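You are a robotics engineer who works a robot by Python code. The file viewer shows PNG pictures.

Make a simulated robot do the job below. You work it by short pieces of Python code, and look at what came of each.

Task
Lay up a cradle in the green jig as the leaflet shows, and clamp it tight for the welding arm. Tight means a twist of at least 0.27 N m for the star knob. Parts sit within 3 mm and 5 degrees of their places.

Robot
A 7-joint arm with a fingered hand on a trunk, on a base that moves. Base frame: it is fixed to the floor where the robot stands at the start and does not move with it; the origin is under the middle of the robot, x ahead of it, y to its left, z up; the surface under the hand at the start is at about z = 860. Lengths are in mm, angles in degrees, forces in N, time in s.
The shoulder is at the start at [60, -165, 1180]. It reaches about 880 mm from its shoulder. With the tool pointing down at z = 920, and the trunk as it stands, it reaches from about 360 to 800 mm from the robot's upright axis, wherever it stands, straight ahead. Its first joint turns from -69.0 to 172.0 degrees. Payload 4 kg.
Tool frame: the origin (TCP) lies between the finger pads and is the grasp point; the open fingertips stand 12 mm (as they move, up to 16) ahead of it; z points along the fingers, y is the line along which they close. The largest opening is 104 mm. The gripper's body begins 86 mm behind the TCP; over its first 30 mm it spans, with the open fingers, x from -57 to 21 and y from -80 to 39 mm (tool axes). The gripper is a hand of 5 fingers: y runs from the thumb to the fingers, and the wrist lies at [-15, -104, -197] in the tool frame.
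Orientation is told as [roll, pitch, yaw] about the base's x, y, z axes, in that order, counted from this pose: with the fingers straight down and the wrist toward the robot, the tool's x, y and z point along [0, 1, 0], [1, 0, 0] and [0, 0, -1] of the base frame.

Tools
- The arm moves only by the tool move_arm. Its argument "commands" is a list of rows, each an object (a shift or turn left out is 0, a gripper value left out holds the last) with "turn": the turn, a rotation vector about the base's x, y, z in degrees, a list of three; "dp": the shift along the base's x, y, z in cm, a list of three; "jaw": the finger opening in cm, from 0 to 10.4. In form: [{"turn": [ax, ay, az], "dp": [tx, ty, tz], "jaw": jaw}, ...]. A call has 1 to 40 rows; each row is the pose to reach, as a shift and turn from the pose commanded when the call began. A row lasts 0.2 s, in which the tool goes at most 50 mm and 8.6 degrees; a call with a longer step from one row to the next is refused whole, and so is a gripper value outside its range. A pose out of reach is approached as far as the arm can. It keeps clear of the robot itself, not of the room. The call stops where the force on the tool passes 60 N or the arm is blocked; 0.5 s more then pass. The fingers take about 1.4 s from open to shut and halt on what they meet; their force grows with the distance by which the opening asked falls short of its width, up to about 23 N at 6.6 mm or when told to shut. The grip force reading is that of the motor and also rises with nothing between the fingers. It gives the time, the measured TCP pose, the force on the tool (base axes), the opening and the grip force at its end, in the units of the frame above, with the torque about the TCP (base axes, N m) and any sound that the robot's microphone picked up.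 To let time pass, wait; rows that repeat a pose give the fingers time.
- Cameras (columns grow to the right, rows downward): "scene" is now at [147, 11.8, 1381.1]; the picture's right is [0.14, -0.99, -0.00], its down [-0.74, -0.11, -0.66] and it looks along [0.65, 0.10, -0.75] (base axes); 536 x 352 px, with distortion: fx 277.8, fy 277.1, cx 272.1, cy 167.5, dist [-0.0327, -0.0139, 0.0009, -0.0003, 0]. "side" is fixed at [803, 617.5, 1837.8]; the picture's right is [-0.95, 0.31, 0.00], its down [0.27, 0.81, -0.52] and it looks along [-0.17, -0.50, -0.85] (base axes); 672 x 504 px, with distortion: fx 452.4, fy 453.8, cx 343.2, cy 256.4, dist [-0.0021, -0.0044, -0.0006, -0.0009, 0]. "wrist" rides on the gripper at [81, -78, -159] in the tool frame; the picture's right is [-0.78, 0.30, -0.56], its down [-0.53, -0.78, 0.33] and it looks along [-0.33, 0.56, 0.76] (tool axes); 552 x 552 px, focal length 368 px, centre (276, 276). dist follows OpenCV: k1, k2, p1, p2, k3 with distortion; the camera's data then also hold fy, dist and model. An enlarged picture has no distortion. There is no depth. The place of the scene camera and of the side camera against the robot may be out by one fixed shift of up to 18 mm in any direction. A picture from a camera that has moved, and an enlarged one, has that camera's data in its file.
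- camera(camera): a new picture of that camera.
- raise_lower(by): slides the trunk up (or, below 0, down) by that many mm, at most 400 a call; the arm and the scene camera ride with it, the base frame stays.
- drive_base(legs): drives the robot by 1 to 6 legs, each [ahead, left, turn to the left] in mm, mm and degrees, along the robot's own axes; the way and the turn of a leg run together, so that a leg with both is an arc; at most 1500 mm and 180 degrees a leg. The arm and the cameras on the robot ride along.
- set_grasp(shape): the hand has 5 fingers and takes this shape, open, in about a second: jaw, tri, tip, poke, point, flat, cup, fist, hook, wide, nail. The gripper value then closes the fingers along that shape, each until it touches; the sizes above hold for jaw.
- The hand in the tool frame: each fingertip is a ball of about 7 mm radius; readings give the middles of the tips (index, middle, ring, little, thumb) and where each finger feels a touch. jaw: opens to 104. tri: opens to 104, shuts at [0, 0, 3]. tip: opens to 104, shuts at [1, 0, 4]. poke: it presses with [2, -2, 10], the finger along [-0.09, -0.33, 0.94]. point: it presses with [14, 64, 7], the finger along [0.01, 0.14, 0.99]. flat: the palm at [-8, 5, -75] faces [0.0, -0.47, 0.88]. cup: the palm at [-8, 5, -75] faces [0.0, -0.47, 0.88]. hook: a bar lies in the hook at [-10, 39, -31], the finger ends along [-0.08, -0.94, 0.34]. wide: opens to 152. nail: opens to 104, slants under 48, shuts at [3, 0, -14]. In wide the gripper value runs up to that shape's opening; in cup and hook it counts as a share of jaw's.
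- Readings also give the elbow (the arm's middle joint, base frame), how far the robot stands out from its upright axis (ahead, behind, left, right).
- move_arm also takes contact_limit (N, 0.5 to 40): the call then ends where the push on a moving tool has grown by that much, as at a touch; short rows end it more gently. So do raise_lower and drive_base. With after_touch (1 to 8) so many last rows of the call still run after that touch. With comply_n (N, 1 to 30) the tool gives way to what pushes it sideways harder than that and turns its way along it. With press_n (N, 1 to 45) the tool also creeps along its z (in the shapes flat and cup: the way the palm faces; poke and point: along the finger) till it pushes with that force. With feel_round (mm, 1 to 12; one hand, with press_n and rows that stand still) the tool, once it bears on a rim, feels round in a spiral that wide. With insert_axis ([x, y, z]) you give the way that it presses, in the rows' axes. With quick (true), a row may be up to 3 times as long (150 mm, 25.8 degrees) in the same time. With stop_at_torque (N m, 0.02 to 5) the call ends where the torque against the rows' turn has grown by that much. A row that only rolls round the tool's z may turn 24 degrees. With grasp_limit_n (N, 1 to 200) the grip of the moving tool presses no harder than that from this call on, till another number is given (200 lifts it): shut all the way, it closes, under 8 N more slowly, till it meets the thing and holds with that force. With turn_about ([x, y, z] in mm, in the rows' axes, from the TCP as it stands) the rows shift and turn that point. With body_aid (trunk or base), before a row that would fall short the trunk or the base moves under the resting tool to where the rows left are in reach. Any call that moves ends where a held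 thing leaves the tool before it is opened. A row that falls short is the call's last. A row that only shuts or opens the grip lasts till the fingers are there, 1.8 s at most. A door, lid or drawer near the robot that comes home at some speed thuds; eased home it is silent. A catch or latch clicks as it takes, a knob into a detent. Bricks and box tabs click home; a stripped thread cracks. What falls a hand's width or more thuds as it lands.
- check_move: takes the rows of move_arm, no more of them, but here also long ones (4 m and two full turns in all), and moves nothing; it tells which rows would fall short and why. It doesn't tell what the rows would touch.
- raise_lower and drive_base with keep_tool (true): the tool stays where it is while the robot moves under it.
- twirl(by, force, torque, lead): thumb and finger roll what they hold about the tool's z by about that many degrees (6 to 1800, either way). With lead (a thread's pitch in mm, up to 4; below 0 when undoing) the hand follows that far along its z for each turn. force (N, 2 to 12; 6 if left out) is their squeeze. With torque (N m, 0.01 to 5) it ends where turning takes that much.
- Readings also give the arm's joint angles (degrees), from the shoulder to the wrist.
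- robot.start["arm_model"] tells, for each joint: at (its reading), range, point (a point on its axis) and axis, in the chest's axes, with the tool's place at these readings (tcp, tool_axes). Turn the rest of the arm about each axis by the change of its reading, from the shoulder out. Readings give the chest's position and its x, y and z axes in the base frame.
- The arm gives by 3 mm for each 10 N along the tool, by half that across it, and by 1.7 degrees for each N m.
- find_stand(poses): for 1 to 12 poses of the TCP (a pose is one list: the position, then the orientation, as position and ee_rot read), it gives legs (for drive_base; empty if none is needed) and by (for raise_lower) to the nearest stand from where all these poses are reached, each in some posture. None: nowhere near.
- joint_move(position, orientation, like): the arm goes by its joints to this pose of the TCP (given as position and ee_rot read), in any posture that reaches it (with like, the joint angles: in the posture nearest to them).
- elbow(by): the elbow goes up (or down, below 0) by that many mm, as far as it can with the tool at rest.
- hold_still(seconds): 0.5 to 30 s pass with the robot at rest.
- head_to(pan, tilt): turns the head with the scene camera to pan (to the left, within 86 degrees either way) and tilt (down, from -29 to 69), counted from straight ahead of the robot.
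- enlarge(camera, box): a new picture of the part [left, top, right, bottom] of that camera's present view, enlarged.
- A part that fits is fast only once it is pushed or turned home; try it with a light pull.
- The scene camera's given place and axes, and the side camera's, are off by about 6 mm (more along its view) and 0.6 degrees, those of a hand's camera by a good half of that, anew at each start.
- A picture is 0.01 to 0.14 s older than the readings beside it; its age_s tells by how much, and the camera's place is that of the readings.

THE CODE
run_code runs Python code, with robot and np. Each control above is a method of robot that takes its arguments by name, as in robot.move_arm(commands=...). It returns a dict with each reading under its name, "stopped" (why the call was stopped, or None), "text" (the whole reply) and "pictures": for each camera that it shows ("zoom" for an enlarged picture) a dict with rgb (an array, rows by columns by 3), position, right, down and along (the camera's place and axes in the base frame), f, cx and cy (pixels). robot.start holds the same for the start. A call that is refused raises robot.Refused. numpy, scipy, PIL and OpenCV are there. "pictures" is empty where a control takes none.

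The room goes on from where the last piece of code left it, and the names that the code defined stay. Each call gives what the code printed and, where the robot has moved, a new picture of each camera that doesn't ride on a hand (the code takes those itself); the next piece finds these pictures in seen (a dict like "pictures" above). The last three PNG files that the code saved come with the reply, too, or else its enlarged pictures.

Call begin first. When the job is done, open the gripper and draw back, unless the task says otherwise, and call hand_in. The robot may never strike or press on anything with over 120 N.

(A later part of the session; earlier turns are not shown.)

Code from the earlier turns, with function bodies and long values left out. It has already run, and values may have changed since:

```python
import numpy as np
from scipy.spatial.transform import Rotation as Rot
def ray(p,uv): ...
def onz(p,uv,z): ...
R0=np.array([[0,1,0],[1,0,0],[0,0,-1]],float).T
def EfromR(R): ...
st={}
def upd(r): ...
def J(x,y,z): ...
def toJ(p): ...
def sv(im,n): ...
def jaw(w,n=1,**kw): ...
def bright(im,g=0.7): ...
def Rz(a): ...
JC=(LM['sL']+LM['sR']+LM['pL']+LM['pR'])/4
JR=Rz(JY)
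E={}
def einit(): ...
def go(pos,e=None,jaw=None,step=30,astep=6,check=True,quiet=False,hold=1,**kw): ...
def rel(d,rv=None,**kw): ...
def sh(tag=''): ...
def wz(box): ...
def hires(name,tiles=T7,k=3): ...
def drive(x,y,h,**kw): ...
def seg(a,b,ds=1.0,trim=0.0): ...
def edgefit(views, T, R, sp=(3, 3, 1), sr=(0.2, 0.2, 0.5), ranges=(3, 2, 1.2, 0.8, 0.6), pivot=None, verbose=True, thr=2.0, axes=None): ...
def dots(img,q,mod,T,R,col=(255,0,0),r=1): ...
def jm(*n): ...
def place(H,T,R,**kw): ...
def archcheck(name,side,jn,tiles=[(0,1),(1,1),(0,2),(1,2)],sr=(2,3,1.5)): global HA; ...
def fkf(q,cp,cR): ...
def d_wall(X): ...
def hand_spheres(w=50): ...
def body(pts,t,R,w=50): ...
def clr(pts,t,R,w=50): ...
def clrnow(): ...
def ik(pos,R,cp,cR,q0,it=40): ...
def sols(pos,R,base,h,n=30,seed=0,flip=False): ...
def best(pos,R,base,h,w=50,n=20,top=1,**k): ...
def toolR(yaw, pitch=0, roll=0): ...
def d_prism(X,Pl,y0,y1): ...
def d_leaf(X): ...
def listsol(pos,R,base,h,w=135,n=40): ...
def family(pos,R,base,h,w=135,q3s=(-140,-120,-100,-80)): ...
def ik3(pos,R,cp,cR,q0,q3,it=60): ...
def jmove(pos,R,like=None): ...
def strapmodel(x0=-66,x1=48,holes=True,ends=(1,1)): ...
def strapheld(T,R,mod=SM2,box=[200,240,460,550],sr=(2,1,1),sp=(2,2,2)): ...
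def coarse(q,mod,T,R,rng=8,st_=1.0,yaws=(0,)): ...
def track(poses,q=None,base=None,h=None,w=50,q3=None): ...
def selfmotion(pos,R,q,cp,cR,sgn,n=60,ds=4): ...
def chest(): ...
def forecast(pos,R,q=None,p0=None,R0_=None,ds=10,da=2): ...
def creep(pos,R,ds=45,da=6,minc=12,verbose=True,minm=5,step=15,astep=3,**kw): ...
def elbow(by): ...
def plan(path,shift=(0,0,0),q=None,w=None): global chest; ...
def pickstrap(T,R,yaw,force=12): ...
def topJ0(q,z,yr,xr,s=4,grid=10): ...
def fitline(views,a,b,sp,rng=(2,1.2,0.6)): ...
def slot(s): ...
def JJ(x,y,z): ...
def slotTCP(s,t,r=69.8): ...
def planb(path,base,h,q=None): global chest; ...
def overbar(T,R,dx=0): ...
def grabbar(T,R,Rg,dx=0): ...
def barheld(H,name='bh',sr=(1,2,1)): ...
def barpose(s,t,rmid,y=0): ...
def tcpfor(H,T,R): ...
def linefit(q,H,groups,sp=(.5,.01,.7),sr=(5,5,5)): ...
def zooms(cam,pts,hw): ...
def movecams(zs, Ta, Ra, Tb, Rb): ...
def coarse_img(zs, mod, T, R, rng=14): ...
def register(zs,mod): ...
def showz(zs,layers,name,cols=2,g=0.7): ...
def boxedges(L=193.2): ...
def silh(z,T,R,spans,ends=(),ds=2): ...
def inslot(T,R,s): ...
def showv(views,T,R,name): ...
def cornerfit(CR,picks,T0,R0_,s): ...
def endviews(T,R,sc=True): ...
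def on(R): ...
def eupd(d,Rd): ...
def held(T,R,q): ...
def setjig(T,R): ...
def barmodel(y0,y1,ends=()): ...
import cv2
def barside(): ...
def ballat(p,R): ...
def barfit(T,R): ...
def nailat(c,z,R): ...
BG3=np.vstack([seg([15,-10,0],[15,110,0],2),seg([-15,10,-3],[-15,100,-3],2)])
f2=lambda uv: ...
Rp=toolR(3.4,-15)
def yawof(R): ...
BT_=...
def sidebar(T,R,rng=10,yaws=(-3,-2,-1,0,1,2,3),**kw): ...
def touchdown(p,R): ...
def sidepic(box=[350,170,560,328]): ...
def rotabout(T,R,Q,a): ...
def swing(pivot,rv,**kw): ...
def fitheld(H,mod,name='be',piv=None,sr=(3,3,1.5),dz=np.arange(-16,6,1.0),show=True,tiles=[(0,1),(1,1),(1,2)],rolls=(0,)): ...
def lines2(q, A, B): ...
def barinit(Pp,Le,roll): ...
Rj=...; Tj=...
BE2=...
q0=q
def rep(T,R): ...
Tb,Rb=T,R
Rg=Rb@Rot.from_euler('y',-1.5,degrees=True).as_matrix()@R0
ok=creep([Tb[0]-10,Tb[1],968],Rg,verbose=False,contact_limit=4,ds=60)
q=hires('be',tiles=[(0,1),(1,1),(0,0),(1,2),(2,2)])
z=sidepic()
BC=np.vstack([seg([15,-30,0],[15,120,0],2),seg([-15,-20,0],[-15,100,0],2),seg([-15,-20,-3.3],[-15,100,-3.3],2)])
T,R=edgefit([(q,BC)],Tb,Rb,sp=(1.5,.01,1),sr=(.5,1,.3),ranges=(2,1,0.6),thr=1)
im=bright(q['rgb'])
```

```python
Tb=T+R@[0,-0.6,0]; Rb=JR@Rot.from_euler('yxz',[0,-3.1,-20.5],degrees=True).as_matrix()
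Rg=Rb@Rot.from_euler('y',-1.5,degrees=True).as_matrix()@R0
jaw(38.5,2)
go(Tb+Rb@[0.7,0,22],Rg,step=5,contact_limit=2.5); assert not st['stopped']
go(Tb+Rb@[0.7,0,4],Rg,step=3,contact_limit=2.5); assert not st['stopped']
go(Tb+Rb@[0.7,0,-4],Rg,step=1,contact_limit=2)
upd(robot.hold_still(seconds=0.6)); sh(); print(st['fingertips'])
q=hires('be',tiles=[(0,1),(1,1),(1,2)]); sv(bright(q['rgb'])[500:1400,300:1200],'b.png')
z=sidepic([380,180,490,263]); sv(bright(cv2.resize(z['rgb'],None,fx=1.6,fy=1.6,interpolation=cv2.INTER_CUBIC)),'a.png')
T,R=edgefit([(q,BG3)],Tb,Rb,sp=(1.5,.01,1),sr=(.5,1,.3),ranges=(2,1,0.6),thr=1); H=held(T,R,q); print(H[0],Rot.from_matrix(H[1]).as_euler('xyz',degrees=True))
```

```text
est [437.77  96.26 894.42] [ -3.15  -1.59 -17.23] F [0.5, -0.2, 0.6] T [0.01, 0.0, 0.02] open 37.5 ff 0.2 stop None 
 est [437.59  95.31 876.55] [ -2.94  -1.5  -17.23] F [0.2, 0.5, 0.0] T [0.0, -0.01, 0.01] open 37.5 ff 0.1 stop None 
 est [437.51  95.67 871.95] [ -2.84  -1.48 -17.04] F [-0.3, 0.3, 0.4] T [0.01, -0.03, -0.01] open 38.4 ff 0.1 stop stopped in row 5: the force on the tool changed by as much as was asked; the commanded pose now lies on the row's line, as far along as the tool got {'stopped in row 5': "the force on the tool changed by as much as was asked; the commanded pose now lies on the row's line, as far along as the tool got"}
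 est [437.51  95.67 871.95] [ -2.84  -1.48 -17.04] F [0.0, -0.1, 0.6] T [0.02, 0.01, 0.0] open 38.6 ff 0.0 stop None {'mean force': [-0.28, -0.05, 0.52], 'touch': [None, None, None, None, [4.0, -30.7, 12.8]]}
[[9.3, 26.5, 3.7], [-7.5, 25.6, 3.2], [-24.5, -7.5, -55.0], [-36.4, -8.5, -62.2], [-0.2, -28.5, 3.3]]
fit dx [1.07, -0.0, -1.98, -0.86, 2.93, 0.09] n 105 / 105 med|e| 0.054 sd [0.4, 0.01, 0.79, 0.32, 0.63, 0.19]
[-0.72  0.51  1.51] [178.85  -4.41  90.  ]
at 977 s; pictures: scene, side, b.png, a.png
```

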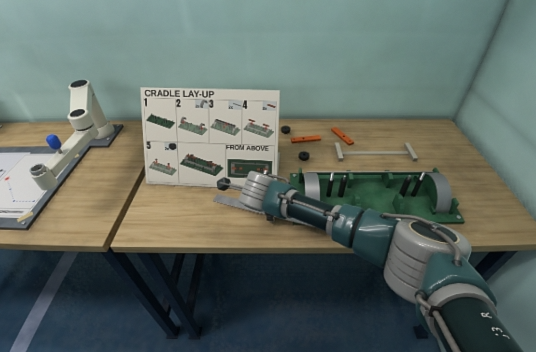

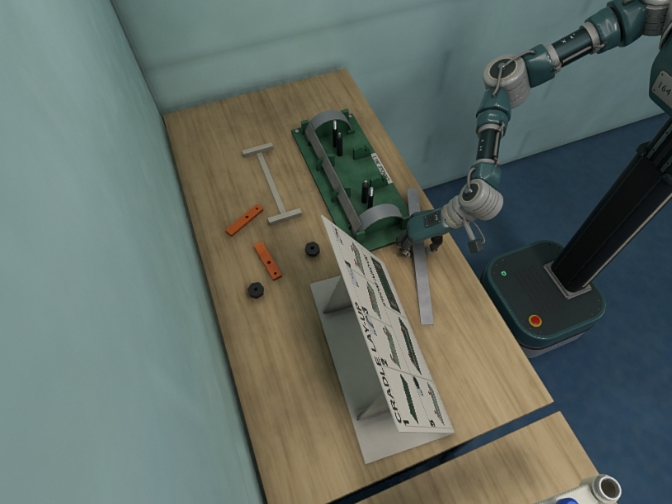

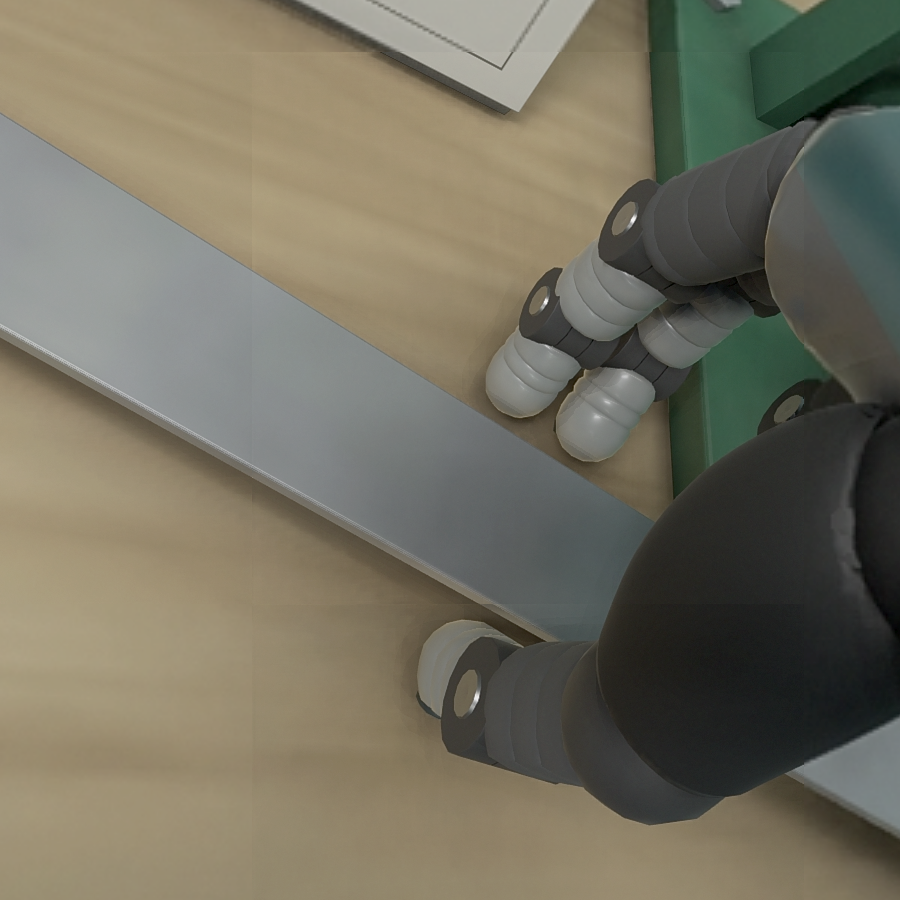

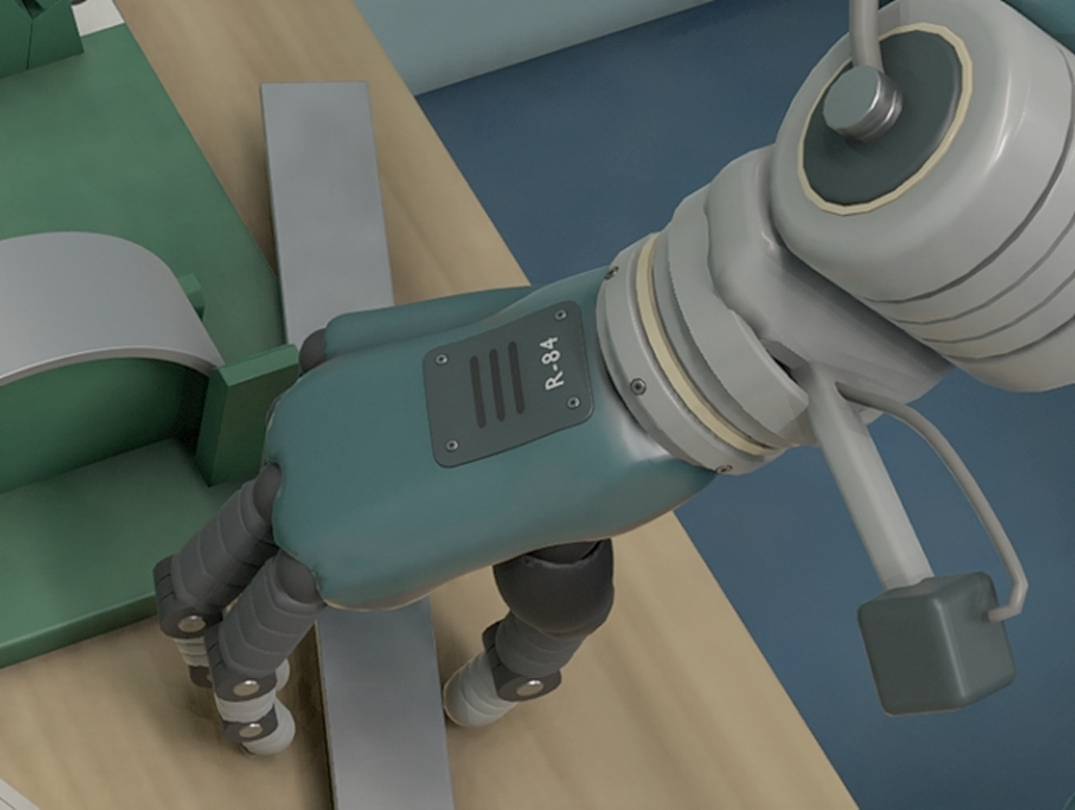

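```python
th=E['p']+E['R']@[0,-28,10]
swing(th,1.6*Rb[:,1],hold=1,quiet=True)
rel([0,0,-0.8],hold=3)
jaw(24,3,grasp_limit_n=10); sh(); print(st['fingertips'])
jaw(16,3,grasp_limit_n=10); sh(); print(st['fingertips'])
q=hires('be',tiles=[(0,1),(1,1),(1,2)]); sv(bright(q['rgb'])[500:1400,300:1200],'b.png')
z=sidepic(); sv(bright(cv2.resize(z['rgb'],None,fx=1.6,fy=1.6,interpolation=cv2.INTER_CUBIC)),'a.png')
```

```text
est [437.96  94.73 871.85] [ -2.84   0.16 -17.13] F [-0.6, -0.6, 2.3] T [0.0, 0.0, -0.01] open 39.1 ff 0.1 stop None {'mean force': [0.03, 0.16, 1.28], 'touch': [[13.1, 26.4, 11.9], None, None, None, None]}
 est [437.96  94.73 871.85] [ -2.84   0.16 -17.13] F [1.2, -0.9, 1.9] T [0.02, -0.05, -0.02] open 21.3 ff 1.3 stop None {'mean force': [0.44, 0.02, 1.31], 'touch': [[11.3, 19.0, 5.8], None, None, None, [0.1, -10.9, 0.0]]}
[[7.9, 18.3, 3.1], [-9.1, 14.7, 3.0], [-25.0, -5.5, -61.1], [-35.6, -6.8, -65.9], [-0.6, -17.6, 2.4]]
 est [437.96  94.73 871.85] [ -2.84   0.16 -17.13] F [-2.1, 0.5, -0.4] T [0.02, -0.02, -0.03] open 12.7 ff 2.5 stop None {'mean force': [0.06, 0.07, 0.44], 'touch': [[12.0, 10.8, 10.7], None, None, None, [-0.9, -4.6, 0.1]]}
[[8.4, 11.4, 3.2], [-8.5, 10.2, 2.6], [-25.2, -5.4, -65.5], [-37.1, -6.0, -70.4], [0.1, -11.8, 2.1]]
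at 983 s; pictures: scene, side, b.png, a.png
```

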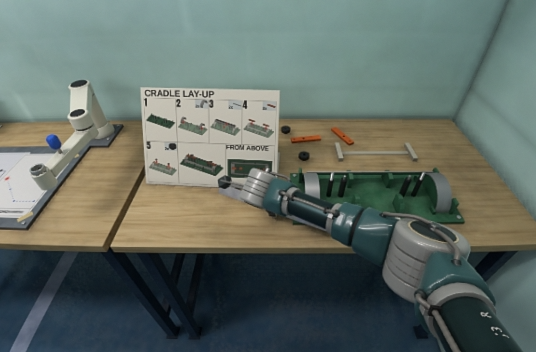

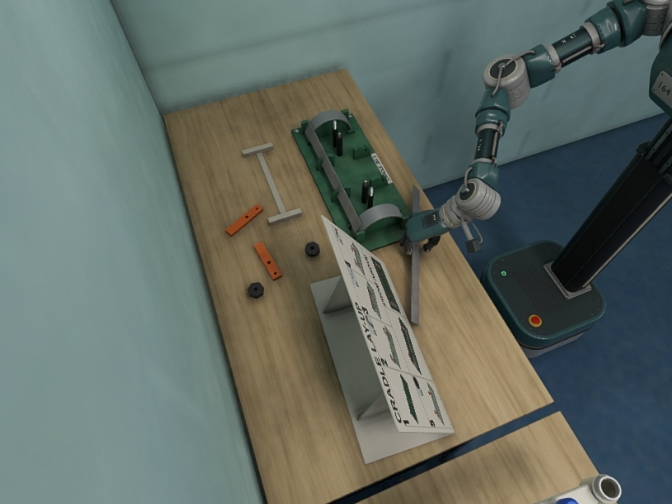

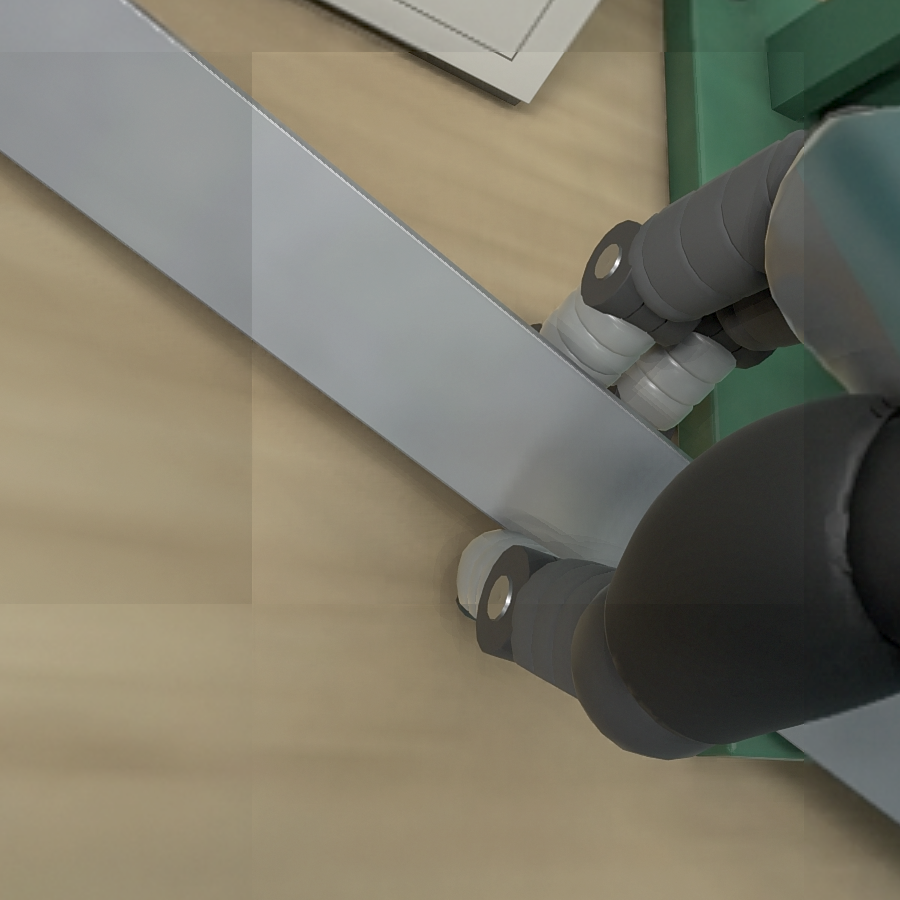

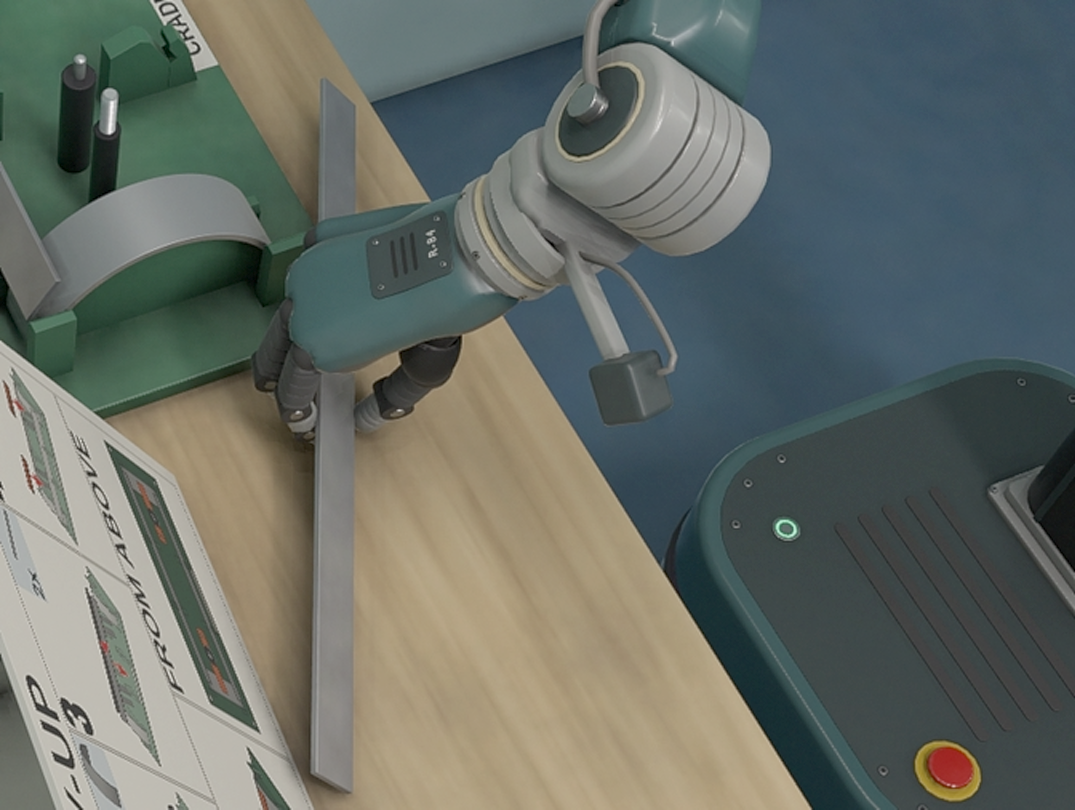

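```python
upd(robot.move_arm(commands=[{}]*4,grasp_limit_n=1)); sh(); print(st['fingertips'])
rel([0,0,4],step=1,hold=4); print(st['fingertips'])
q=hires('be',tiles=[(0,1),(1,1),(1,2)]); sv(bright(q['rgb'])[500:1400,300:1200],'b.png')
z=sidepic(); sv(bright(cv2.resize(z['rgb'],None,fx=1.6,fy=1.6,interpolation=cv2.INTER_CUBIC)),'a.png')
```

```text
est [437.96  94.73 871.85] [ -2.84   0.16 -17.13] F [0.6, -0.1, 0.8] T [0.02, 0.04, -0.03] open 10.6 ff 0.6 stop None {'mean force': [-0.05, -0.13, 0.08], 'touch': [[11.2, 19.1, -19.1], None, None, None, [1.5, -15.1, 11.1]]}
[[9.3, 12.8, 4.5], [-9.2, 12.4, 4.4], [-24.4, -7.5, -56.5], [-36.6, -8.3, -63.1], [0.2, -13.1, 3.1]]
 est [438.23  95.29 873.46] [ -2.94   0.26 -17.09] F [1.5, -0.1, -0.2] T [0.04, 0.03, -0.05] open 16.2 ff 0.0 stop stopped in row 4: the held thing left the tool; the commanded pose is now the measured one {'touch': [[10.4, 18.4, -9.6], None, None, None, [0.0, -10.1, 1.1]], 'stopped in row 4': 'the held thing left the tool; the commanded pose is now the measured one'}
[[8.8, 16.7, 3.1], [-9.0, 14.9, 4.0], [-25.6, -7.4, -54.4], [-37.0, -8.2, -62.1], [0.3, -17.1, 2.7]]
at 985 s; pictures: scene, side, b.png, a.png
```

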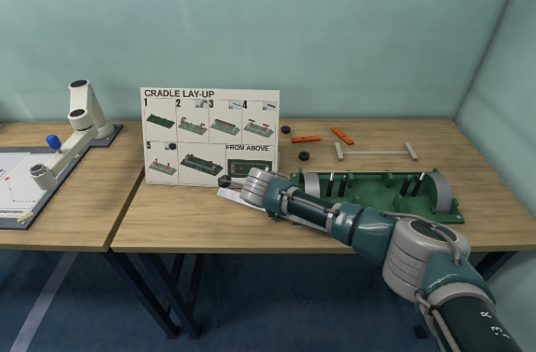

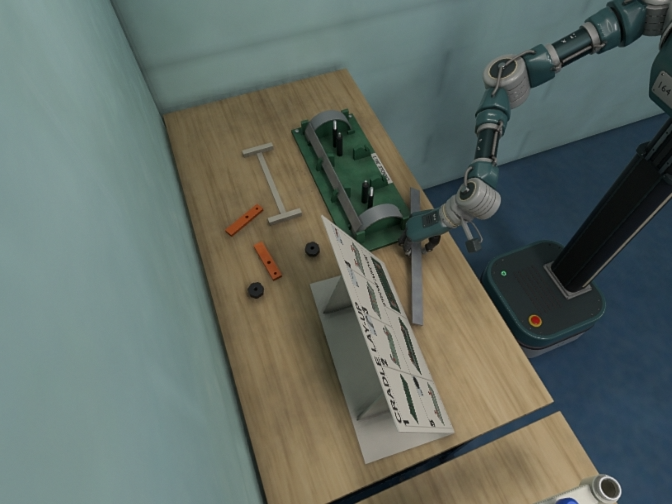

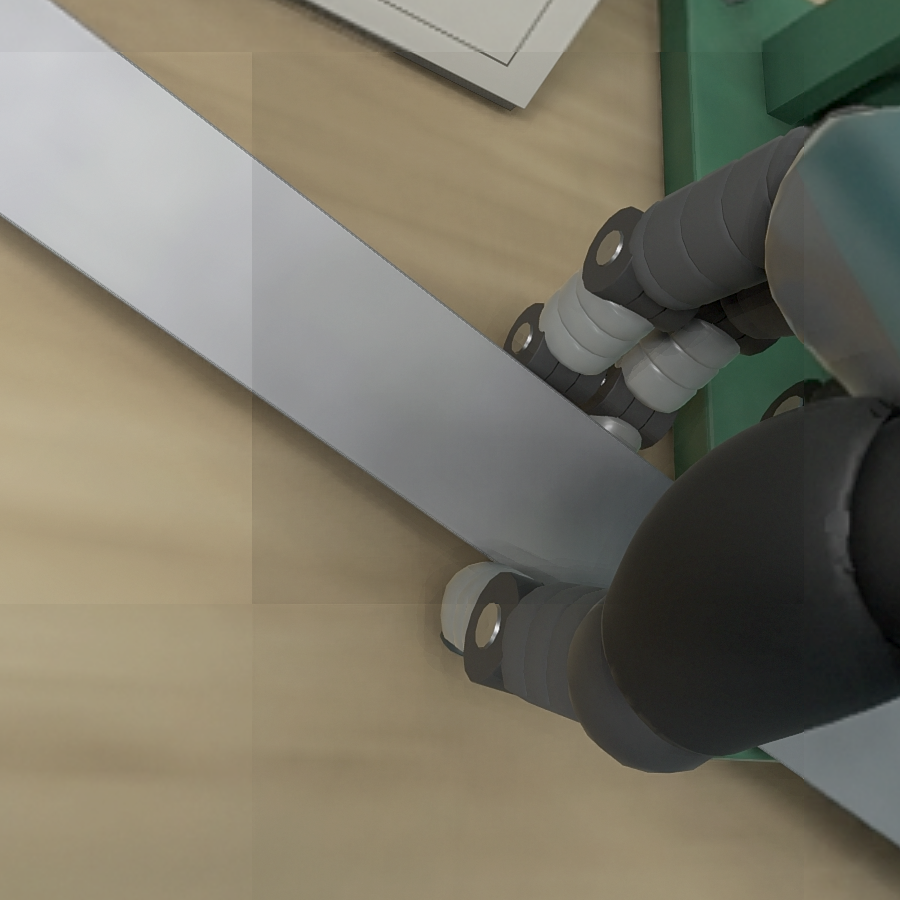

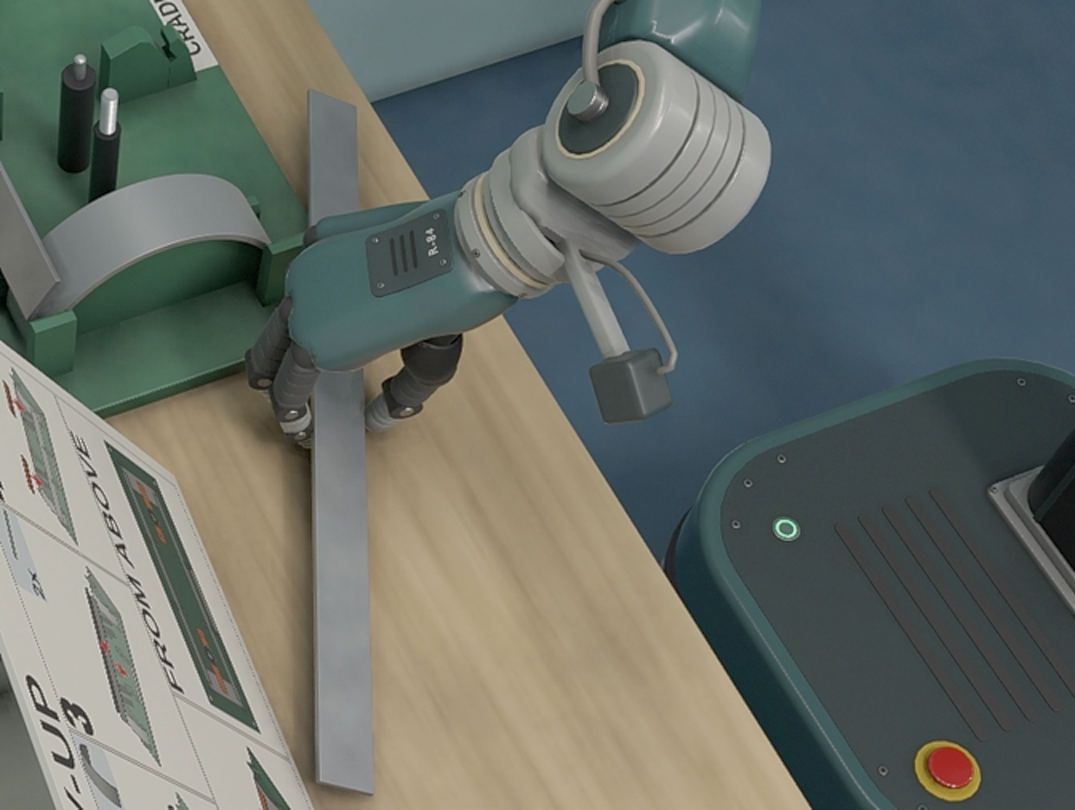

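```python
ims=[]
for i in range(2):
    rel([0,0,4],step=1,hold=4); print(st['fingertips'])
    z2=wz([150,200,370,420]); ims.append(bright(z2['rgb']))
sv(np.hstack(ims),'b.png')
z=sidepic(); sv(bright(cv2.resize(z['rgb'],None,fx=1.6,fy=1.6,interpolation=cv2.INTER_CUBIC)),'a.png')
```

```text
est [438.04  95.07 877.64] [ -2.94   0.26 -17.11] F [-1.2, -0.2, -0.3] T [-0.01, 0.05, -0.02] open 15.8 ff 0.1 stop None {'mean force': [-0.65, 0.03, -0.26], 'touch': [[10.3, 16.7, -10.3], None, None, None, [-0.4, -10.3, 4.4]]}
[[9.0, 14.5, 3.7], [-9.0, 14.9, 4.0], [-25.6, -7.4, -54.4], [-35.9, -8.0, -62.3], [0.5, -15.4, 3.0]]
 est [438.37  94.65 881.51] [ -2.95   0.26 -17.13] F [1.5, -0.7, -0.9] T [-0.02, 0.03, -0.01] open 16.6 ff 0.0 stop None {'mean force': [0.65, -0.06, -0.82], 'touch': [[10.4, 15.3, -6.9], None, None, None, None]}
[[9.0, 14.5, 3.7], [-9.0, 14.9, 4.0], [-25.6, -7.4, -54.4], [-35.9, -8.0, -62.3], [0.5, -15.4, 3.0]]
at 989 s; pictures: scene, side, b.png, a.png
```

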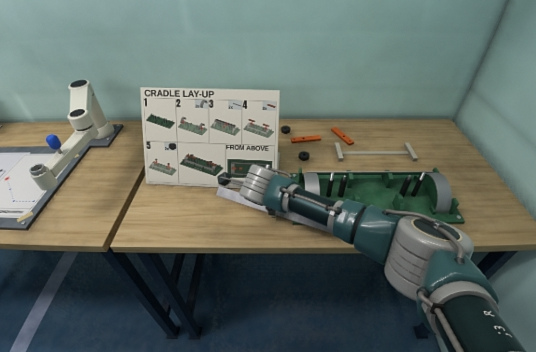

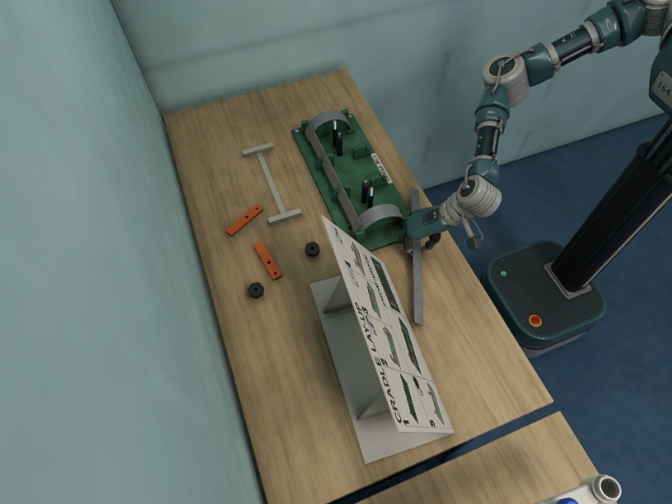

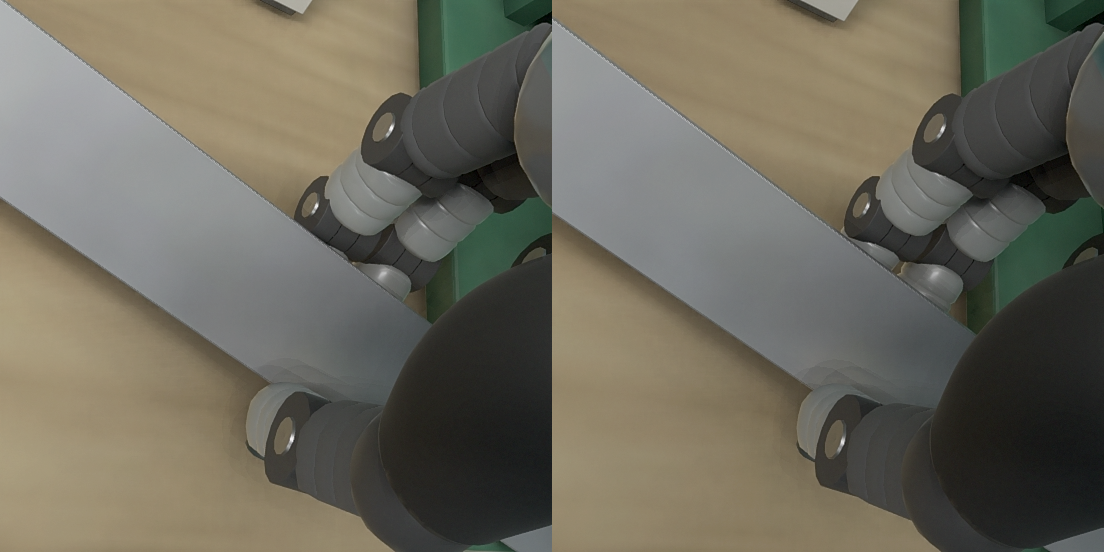

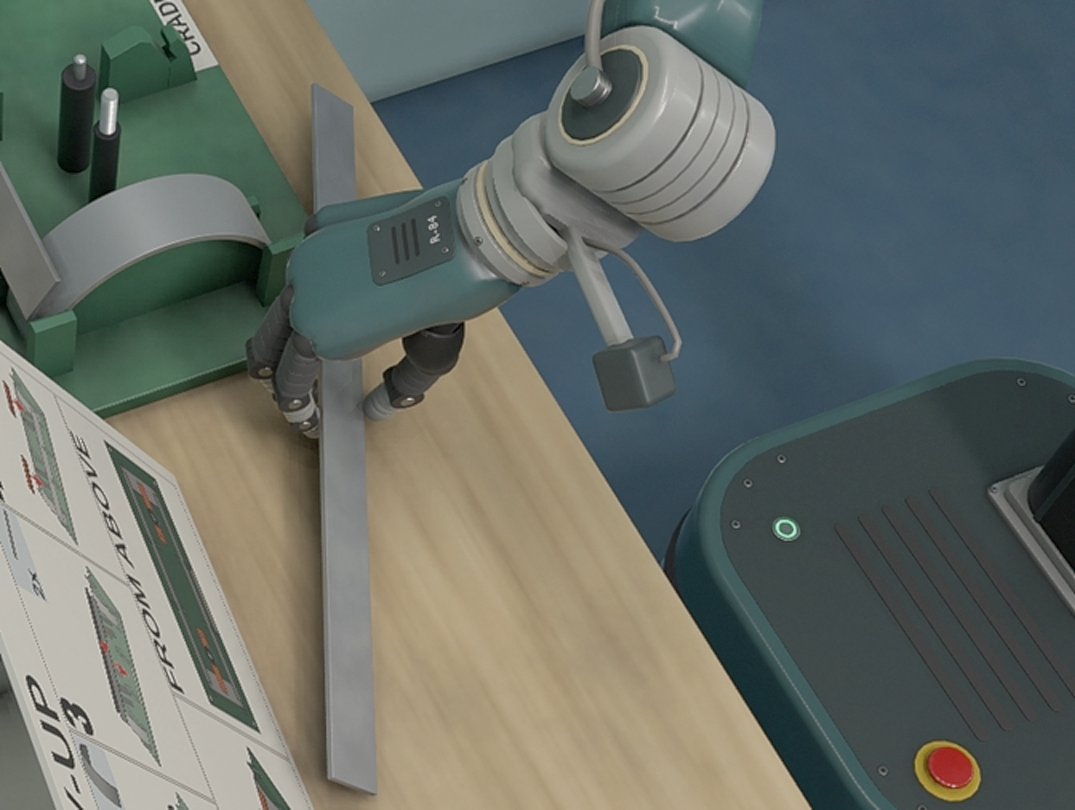

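```python
ims=[]
rel(np.array([0,0,3])+E['R']@[0,-1.5,0],step=1,hold=3); 
rel(np.array([0,0,2.5])+E['R']@[0,-2.5,0],step=1,hold=4); print(st['fingertips'])
z2=wz([150,200,370,420]); ims.append(bright(z2['rgb']))
z=sidepic(); 
sv(np.hstack(ims),'b.png')
sv(bright(cv2.resize(z['rgb'],None,fx=1.6,fy=1.6,interpolation=cv2.INTER_CUBIC)),'a.png')
```

```text
est [437.13  95.2  884.71] [ -2.91   0.26 -17.12] F [0.2, 0.3, -0.4] T [0.01, 0.0, -0.03] open 15.9 ff 0.0 stop None {'mean force': [0.38, -0.17, -0.18]}
 est [434.92  95.99 887.2 ] [ -2.92   0.25 -17.13] F [0.1, 0.7, 0.5] T [-0.01, 0.01, -0.02] open 16.9 ff 0.1 stop None {'mean force': [0.03, 0.17, -0.35]}
[[9.8, 15.1, 4.2], [-9.0, 14.9, 4.0], [-25.6, -7.4, -54.4], [-35.9, -8.0, -62.3], [0.5, -15.4, 3.0]]
at 992 s; pictures: scene, side, b.png, a.png
```

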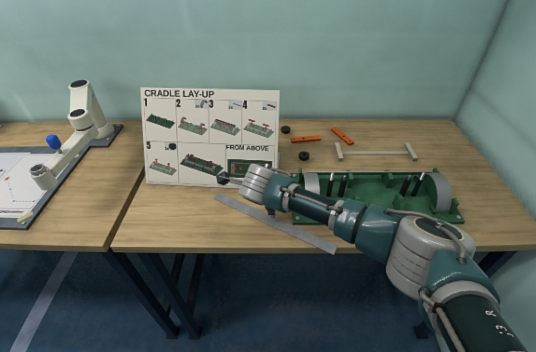

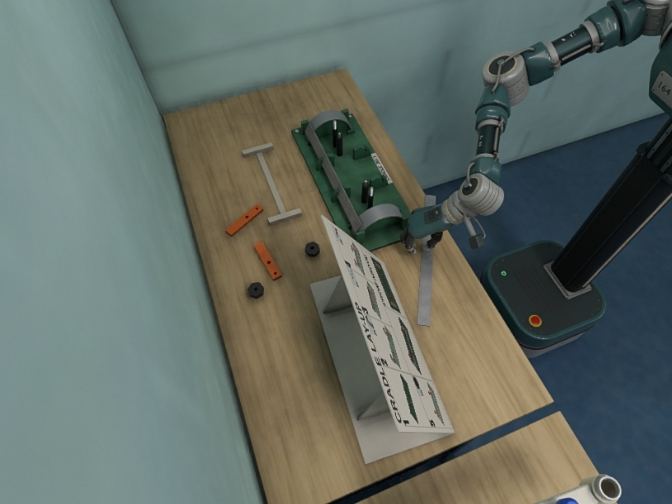

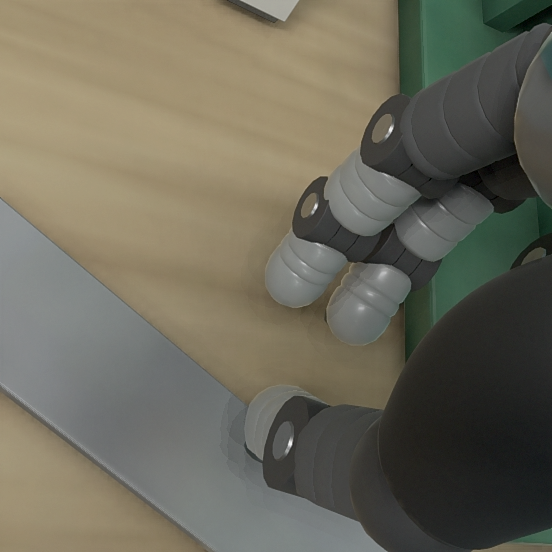

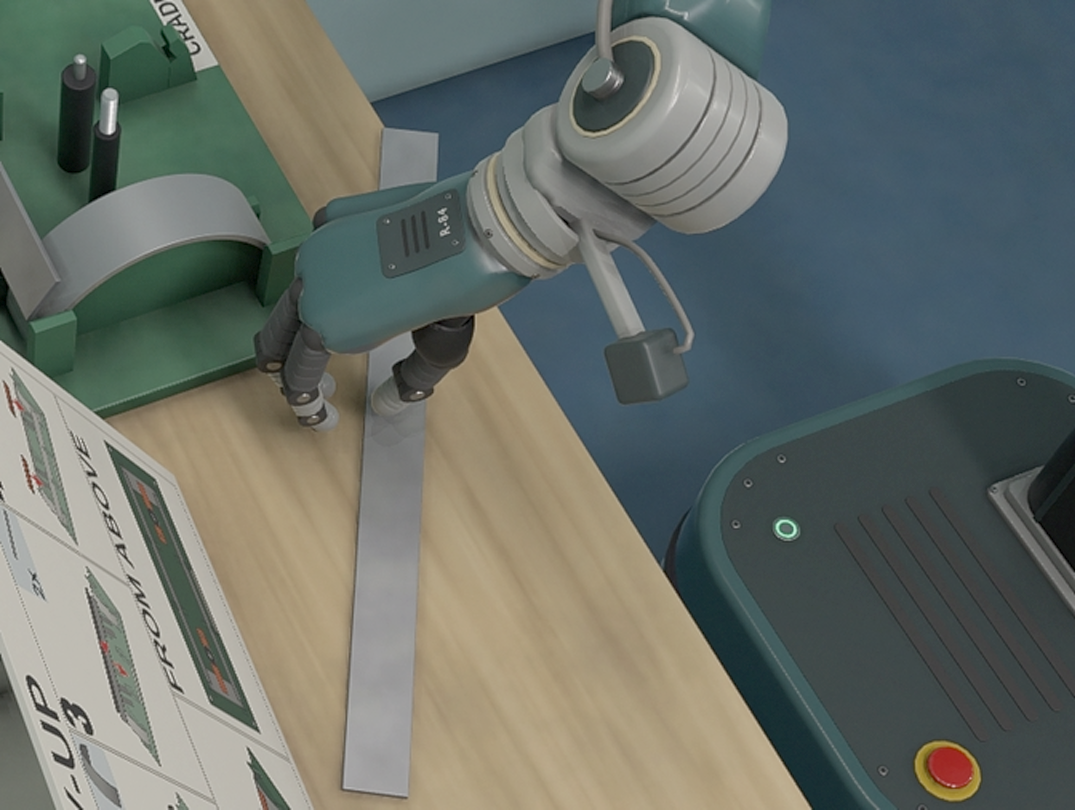

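```python
rel([0,0,75],step=15,quiet=True)
Tb,Rb=sidebar(J(-95,303,862),Rz(3.4-29),rng=10,yaws=(-3,-2,-1,0,1,2,3))
# post geometry from view q0
for u,(x,y) in [((298,672),(-72.5,214)),((319,562),(-52.5,214))]:
    o,v=ray(q0,u); P0=Tj+Rj@[x,y,0]; t=((P0-o)[:2]@v[:2])/(v[:2]@v[:2]); p=o+v*t; print('post top',Rj.T@(p-Tj))
zt=(Rj.T@(p-Tj))[2]
for u in [(298,672),(319,562),(352,568),(335,678)]: print(u,Rj.T@(onz(q0,u,zt+Tj[2])-Tj))
for u in [(287,777),(241,765)]: print(u,Rj.T@(onz(q0,u,871.7+Tj[2])-Tj))
b=(-228,-30,3.6)
def seatTCP(t,r,pitch=-70):
    T,R=barpose(-1,t,r); Rt=toolR(3.4,pitch); return T-Rt@[0,2.6,-16.8],Rt
path=[(JJ(-150,160,930),Rp),(JJ(-150,160,867),Rp),(JJ(-207,150,930),toolR(-31)),(JJ(-207,150,862),toolR(-31)),(JJ(-88,124,925),toolR(-9,0,-10)),(JJ(-88,124,985),toolR(-9,0,-10)),(JJ(-52,294,985),toolR(-9,-11,-10)),(JJ(-52,294,884),toolR(-9,-11,-10)),(JJ(-52,294,950),toolR(-9,-11,-10)),(JJ(-66,294,950),toolR(3.4,-11)),(JJ(-60,294,955),toolR(3.4,-70)),(JJ(-60,0,955),toolR(3.4,-70)),seatTCP(-26,92),seatTCP(0,69.7)]
planb(path,b,1292)
```

```text
bar J [-84.47 298.97 862.  ] phi 29.83 ends [-180.4   131.28] [ 11.47 466.67]
post top [-72.54 213.35 913.4 ]
post top [-52.33 214.23 917.06]
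(298, 672) [-74.57 213.87 917.1 ]
(319, 562) [-52.36 214.23 917.1 ]
(352, 568) [-51.25 208.85 917.09]
(335, 678) [-73.67 208.11 917.1 ]
(287, 777) [-73.6  205.48 871.73]
(241, 765) [-73.41 213.99 871.74]
   [358. -37. 930.] [ 59.  36. -87. 105.  10. -69.  84.] (30, 6) clr 145 elbow [ 101. -358. 1147.]
   [358. -37. 867.] [ 54.  34. -89.  97.   3. -64.  88.] (40, 4) clr 179 elbow [  92. -346. 1120.]
   [302. -50. 930.] [  55.   28.  -76.  104.   23. -103.  101.] (12, 6) clr 183 elbow [ 108. -315. 1118.]
   [302. -50. 862.] [ 50.  26. -80.  97.  18. -95. 103.] (14, 6) clr 239 elbow [  94. -308. 1095.]
   [423. -69. 925.] [ 64.  24. -80.  80.  29. -80.  69.] (21, 6) clr 176 elbow [ 139. -294. 1159.]
   [423. -69. 985.] [ 69.  26. -78.  84.  33. -86.  67.] (29, 6) clr 178 elbow [ 146. -301. 1185.]
   [448. 103. 985.] [ 71.  -2. -83.  60.  21. -84.  76.] (21, 2) clr 103 elbow [ 162. -137. 1184.]
   [448. 103. 884.] [ 63.  -7. -88.  46.  16. -72.  80.] (16, 2) clr 55 elbow [ 139. -111. 1143.]
   [448. 103. 950.] [ 68.  -3. -85.  56.  19. -80.  78.] (17, 2) clr 60 elbow [ 155. -131. 1169.]
   [434. 102. 950.] [ 66.  10. -83.  74.  21. -68.  75.] (21, 2) clr 88 elbow [ 155. -208. 1157.]
   [440. 102. 955.] [  53.    5. -102.   61.  -54.  -79.  124.] (28, 2) clr 103 elbow [ 113. -181. 1085.]
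   [ 458. -191.  955.] [  57.   42. -107.   77.  -64.  -73.  145.] (27, 7) clr 113 elbow [  75. -388. 1143.]
   [ 467. -191.  935.] [  55.   39. -107.   71.  -64.  -73.  148.] (24, 7) clr 251 elbow [  80. -373. 1131.]
   [ 473. -191.  902.] [  52.   34. -107.   61.  -66.  -73.  154.] (18, 7) clr 267 elbow [  83. -348. 1109.]
at 994 s; pictures: scene, side, a.png
```

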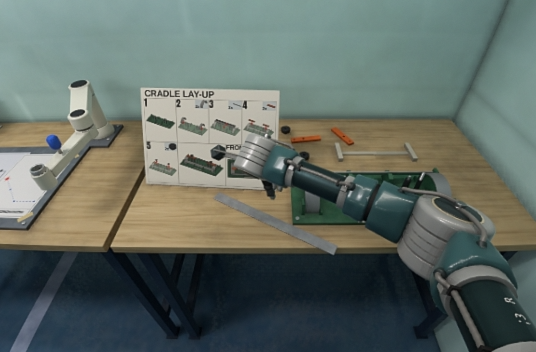

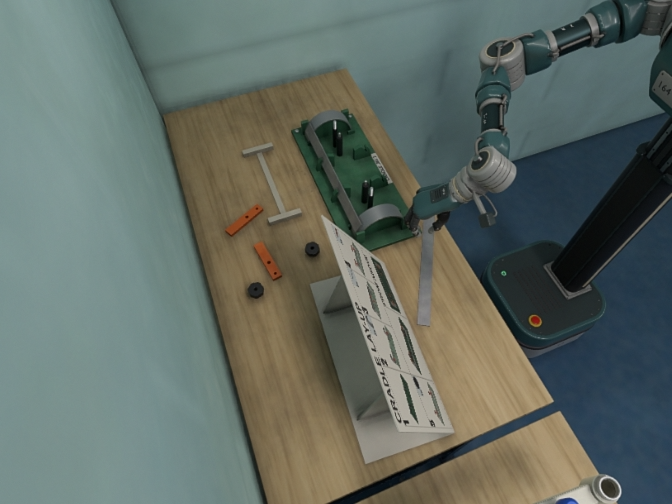

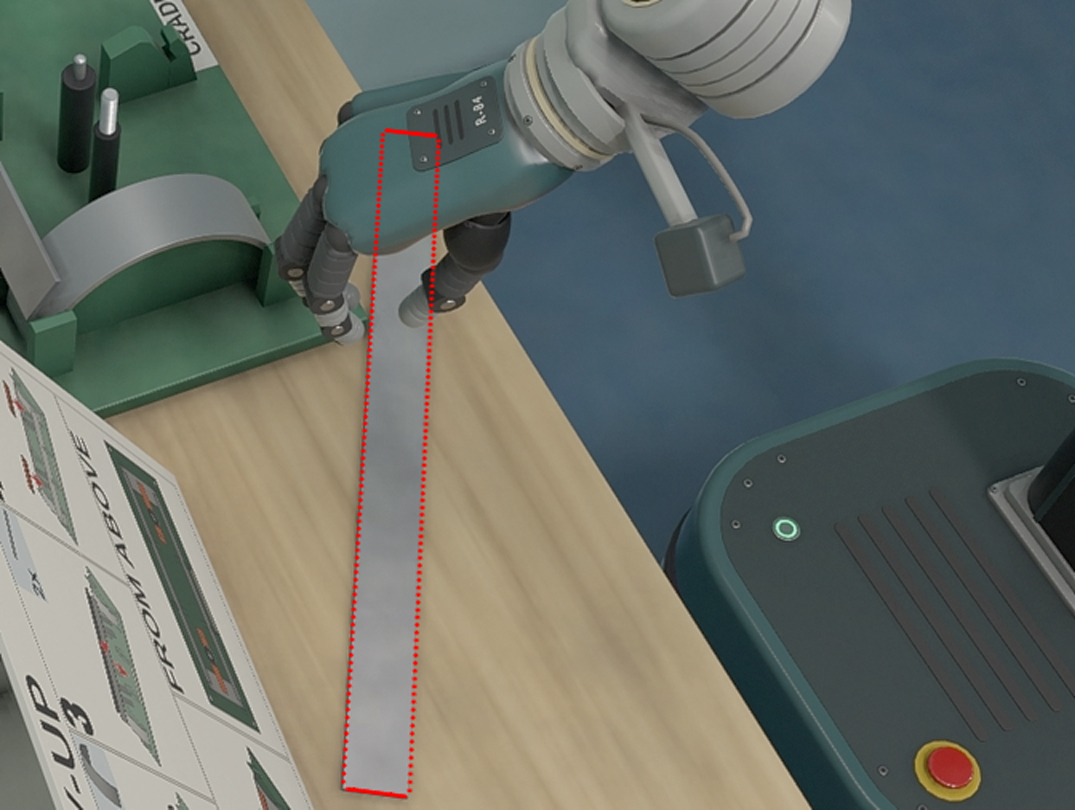

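```python
for b,h in [((-235,0,3.6),1292),((-235,0,3.6),1250),((-205,0,3.6),1292)]:
    print(b,h); planb([path[i] for i in (0,2,3,4,6,7,9,10,11,12,13)],b,h)
```

```text
(-235, 0, 3.6) 1292
   [358. -37. 930.] [ 59.  40. -86. 105.  11. -66.  82.] (31, 6) clr 134 elbow [  82. -350. 1153.]
   [302. -50. 930.] [ 56.  33. -77. 106.  25. -99. 101.] (16, 6) clr 205 elbow [  95. -310. 1131.]
   [302. -50. 862.] [ 51.  31. -81.  98.  20. -92. 103.] (17, 6) clr 239 elbow [  83. -302. 1106.]
   [423. -69. 925.] [ 65.  28. -81.  80.  31. -77.  68.] (24, 6) clr 176 elbow [ 127. -284. 1167.]
   [448. 103. 985.] [ 71.   3. -84.  64.  22. -83.  76.] (26, 2) clr 101 elbow [ 158. -136. 1185.]
   [448. 103. 884.] [ 64.  -2. -88.  51.  17. -72.  80.] (21, 2) clr 55 elbow [ 138. -111. 1142.]
   [434. 102. 950.] [ 66.  14. -84.  76.  22. -66.  75.] (24, 2) clr 61 elbow [ 147. -203. 1161.]
   [440. 102. 955.] [  52.    9. -100.   64.  -57.  -78.  125.] (32, 2) clr 103 elbow [ 105. -178. 1084.]
   [ 458. -191.  955.] [  56.   44. -104.   75.  -66.  -70.  149.] (23, 7) clr 113 elbow [  59. -370. 1144.]
   [ 467. -191.  935.] [  54.   41. -105.   68.  -67.  -70.  152.] (20, 7) clr 271 elbow [  65. -353. 1131.]
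   [ 473. -191.  902.] [  51.   36. -105.   58.  -69.  -71.  157.] (15, 7) clr 278 elbow [  69. -328. 1110.]
(-235, 0, 3.6) 1250
   [358. -37. 930.] [ 62.  42. -83. 109.  15. -69.  80.] (30, 6) clr 118 elbow [  86. -355. 1128.]
   [302. -50. 930.] [  60.   33.  -76.  109.   29. -104.  100.] (11, 6) clr 205 elbow [ 104. -313. 1107.]
   [302. -50. 862.] [ 55.  32. -80. 103.  23. -96. 102.] (12, 6) clr 239 elbow [  92. -308. 1082.]
   [423. -69. 925.] [ 69.  29. -80.  84.  34. -81.  66.] (20, 6) clr 176 elbow [ 132. -290. 1143.]
   [448. 103. 985.] [ 75.   4. -82.  67.  25. -87.  74.] (27, 2) clr 101 elbow [ 165. -140. 1164.]
   [448. 103. 884.] [ 67.   1. -87.  58.  19. -77.  79.] (24, 2) clr 55 elbow [ 148. -124. 1119.]
   [434. 102. 950.] [ 70.  15. -82.  80.  25. -70.  73.] (26, 2) clr 61 elbow [ 154. -209. 1138.]
   [440. 102. 955.] [ 56.  13. -99.  73. -53. -79. 119.] (36, 2) clr 103 elbow [ 116. -197. 1061.]
   [ 458. -191.  955.] [  59.   49. -103.   83.  -64.  -68.  144.] (28, 7) clr 113 elbow [  54. -389. 1125.]
   [ 467. -191.  935.] [  58.   46. -104.   77.  -65.  -68.  147.] (25, 7) clr 251 elbow [  61. -375. 1113.]
   [ 473. -191.  902.] [  55.   41. -104.   69.  -67.  -69.  152.] (20, 7) clr 264 elbow [  67. -355. 1093.]
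(-205, 0, 3.6) 1292
   [358. -37. 930.] [ 58.  42. -87. 111.   8. -69.  85.] (30, 6) clr 113 elbow [ 104. -358. 1152.]
   [302. -50. 930.] [  54.   34.  -78.  111.   24. -103.  103.] (12, 6) clr 205 elbow [ 117. -317. 1125.]
   [302. -50. 862.] [ 49.  32. -82. 104.  18. -95. 106.] (13, 6) clr 239 elbow [ 104. -311. 1101.]
   [423. -69. 925.] [ 64.  31. -82.  88.  30. -80.  71.] (21, 6) clr 176 elbow [ 148. -300. 1163.]
   [448. 103. 985.] [ 70.   5. -84.  72.  21. -88.  78.] (27, 6) clr 101 elbow [ 187. -150. 1178.]
   [448. 103. 884.] [ 62.   2. -89.  61.  15. -78.  83.] (25, 2) clr 55 elbow [ 167. -130. 1135.]
   [434. 102. 950.] [ 65.  16. -85.  84.  20. -70.  78.] (27, 2) clr 61 elbow [ 173. -216. 1157.]
   [440. 102. 955.] [  52.   11. -102.   71.  -56.  -82.  122.] (33, 6) clr 103 elbow [ 132. -190. 1082.]
   [ 458. -191.  955.] [  56.   47. -107.   81.  -66.  -74.  146.] (26, 7) clr 113 elbow [  80. -383. 1150.]
   [ 467. -191.  935.] [  54.   44. -107.   75.  -66.  -74.  149.] (23, 7) clr 256 elbow [  86. -368. 1138.]
   [ 473. -191.  902.] [  51.   39. -108.   66.  -68.  -75.  154.] (18, 7) clr 270 elbow [  91. -346. 1116.]
at 994 s; pictures: none, as the robot has not moved
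```

```python
drive(-225,0,3.6); einit()
upd(robot.move_arm(commands=[{}],grasp_limit_n=10))
upd(robot.set_grasp(shape='poke'))
pS=toJ(Tb+Rb@[27,-135,0]); print(pS)
ok=creep(ballat(J(pS[0]-10,pS[1]+30,955),Rp),Rp,verbose=False,contact_limit=4,ds=60); assert ok
touchdown(pS[:2],Rp)
rel([0,0,0.4],quiet=True)
rel(Rb@[-24,2,0],step=3,contact_limit=5,hold=2); assert not st['stopped']
Lend=Tb+Rb@[0,193,0]
Tb,Rb=sidebar(*rotabout(Tb,Rb,Lend,-2.5),rng=5,yaws=(-2,-1,0,1,2))
```

```text
drive est [433.42  29.23 962.9 ] [ -2.85   0.25 -17.12] F [0.1, 0.3, 0.0] T [0.01, 0.0, 0.03] open 16.9 ff 0.1 stop None 
base [-221.5, -2.8, 3.5]
[-128.06  168.39  861.93]
[368.52   0.86 958.45] [ 62.  35. -85. 106.  13. -73.  82.] [110.9, -324.1, 1157.9] ((192, 'hand2'), (306, 'elbow')) [0.1, 0.0, 0.6] 
[379.98 -29.06 888.63] [ 56.  36. -87.  98.   6. -63.  84.] [97.3, -333.7, 1135.8] ((172, 'hand2'), (300, 'elbow')) [-0.4, -1.4, -0.6] 
ball [-127.43  168.51  867.1 ] None
 est [360.05 -16.22 870.7 ] [ -0.27 -14.96   3.53] F [0.0, -0.9, 1.2] T [0.03, -0.02, 0.0] open 0.1 ff 0.0 stop None {'mean force': [0.67, -0.09, 0.66], 'touch': [[4.8, -5.4, 5.8], None, None, None, None]}
bar J [-92.13 304.09 862.  ] phi 32.36 ends [-195.37  140.78] [ 11.11 467.39]
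at 1014 s; pictures: scene, side, a.png
```

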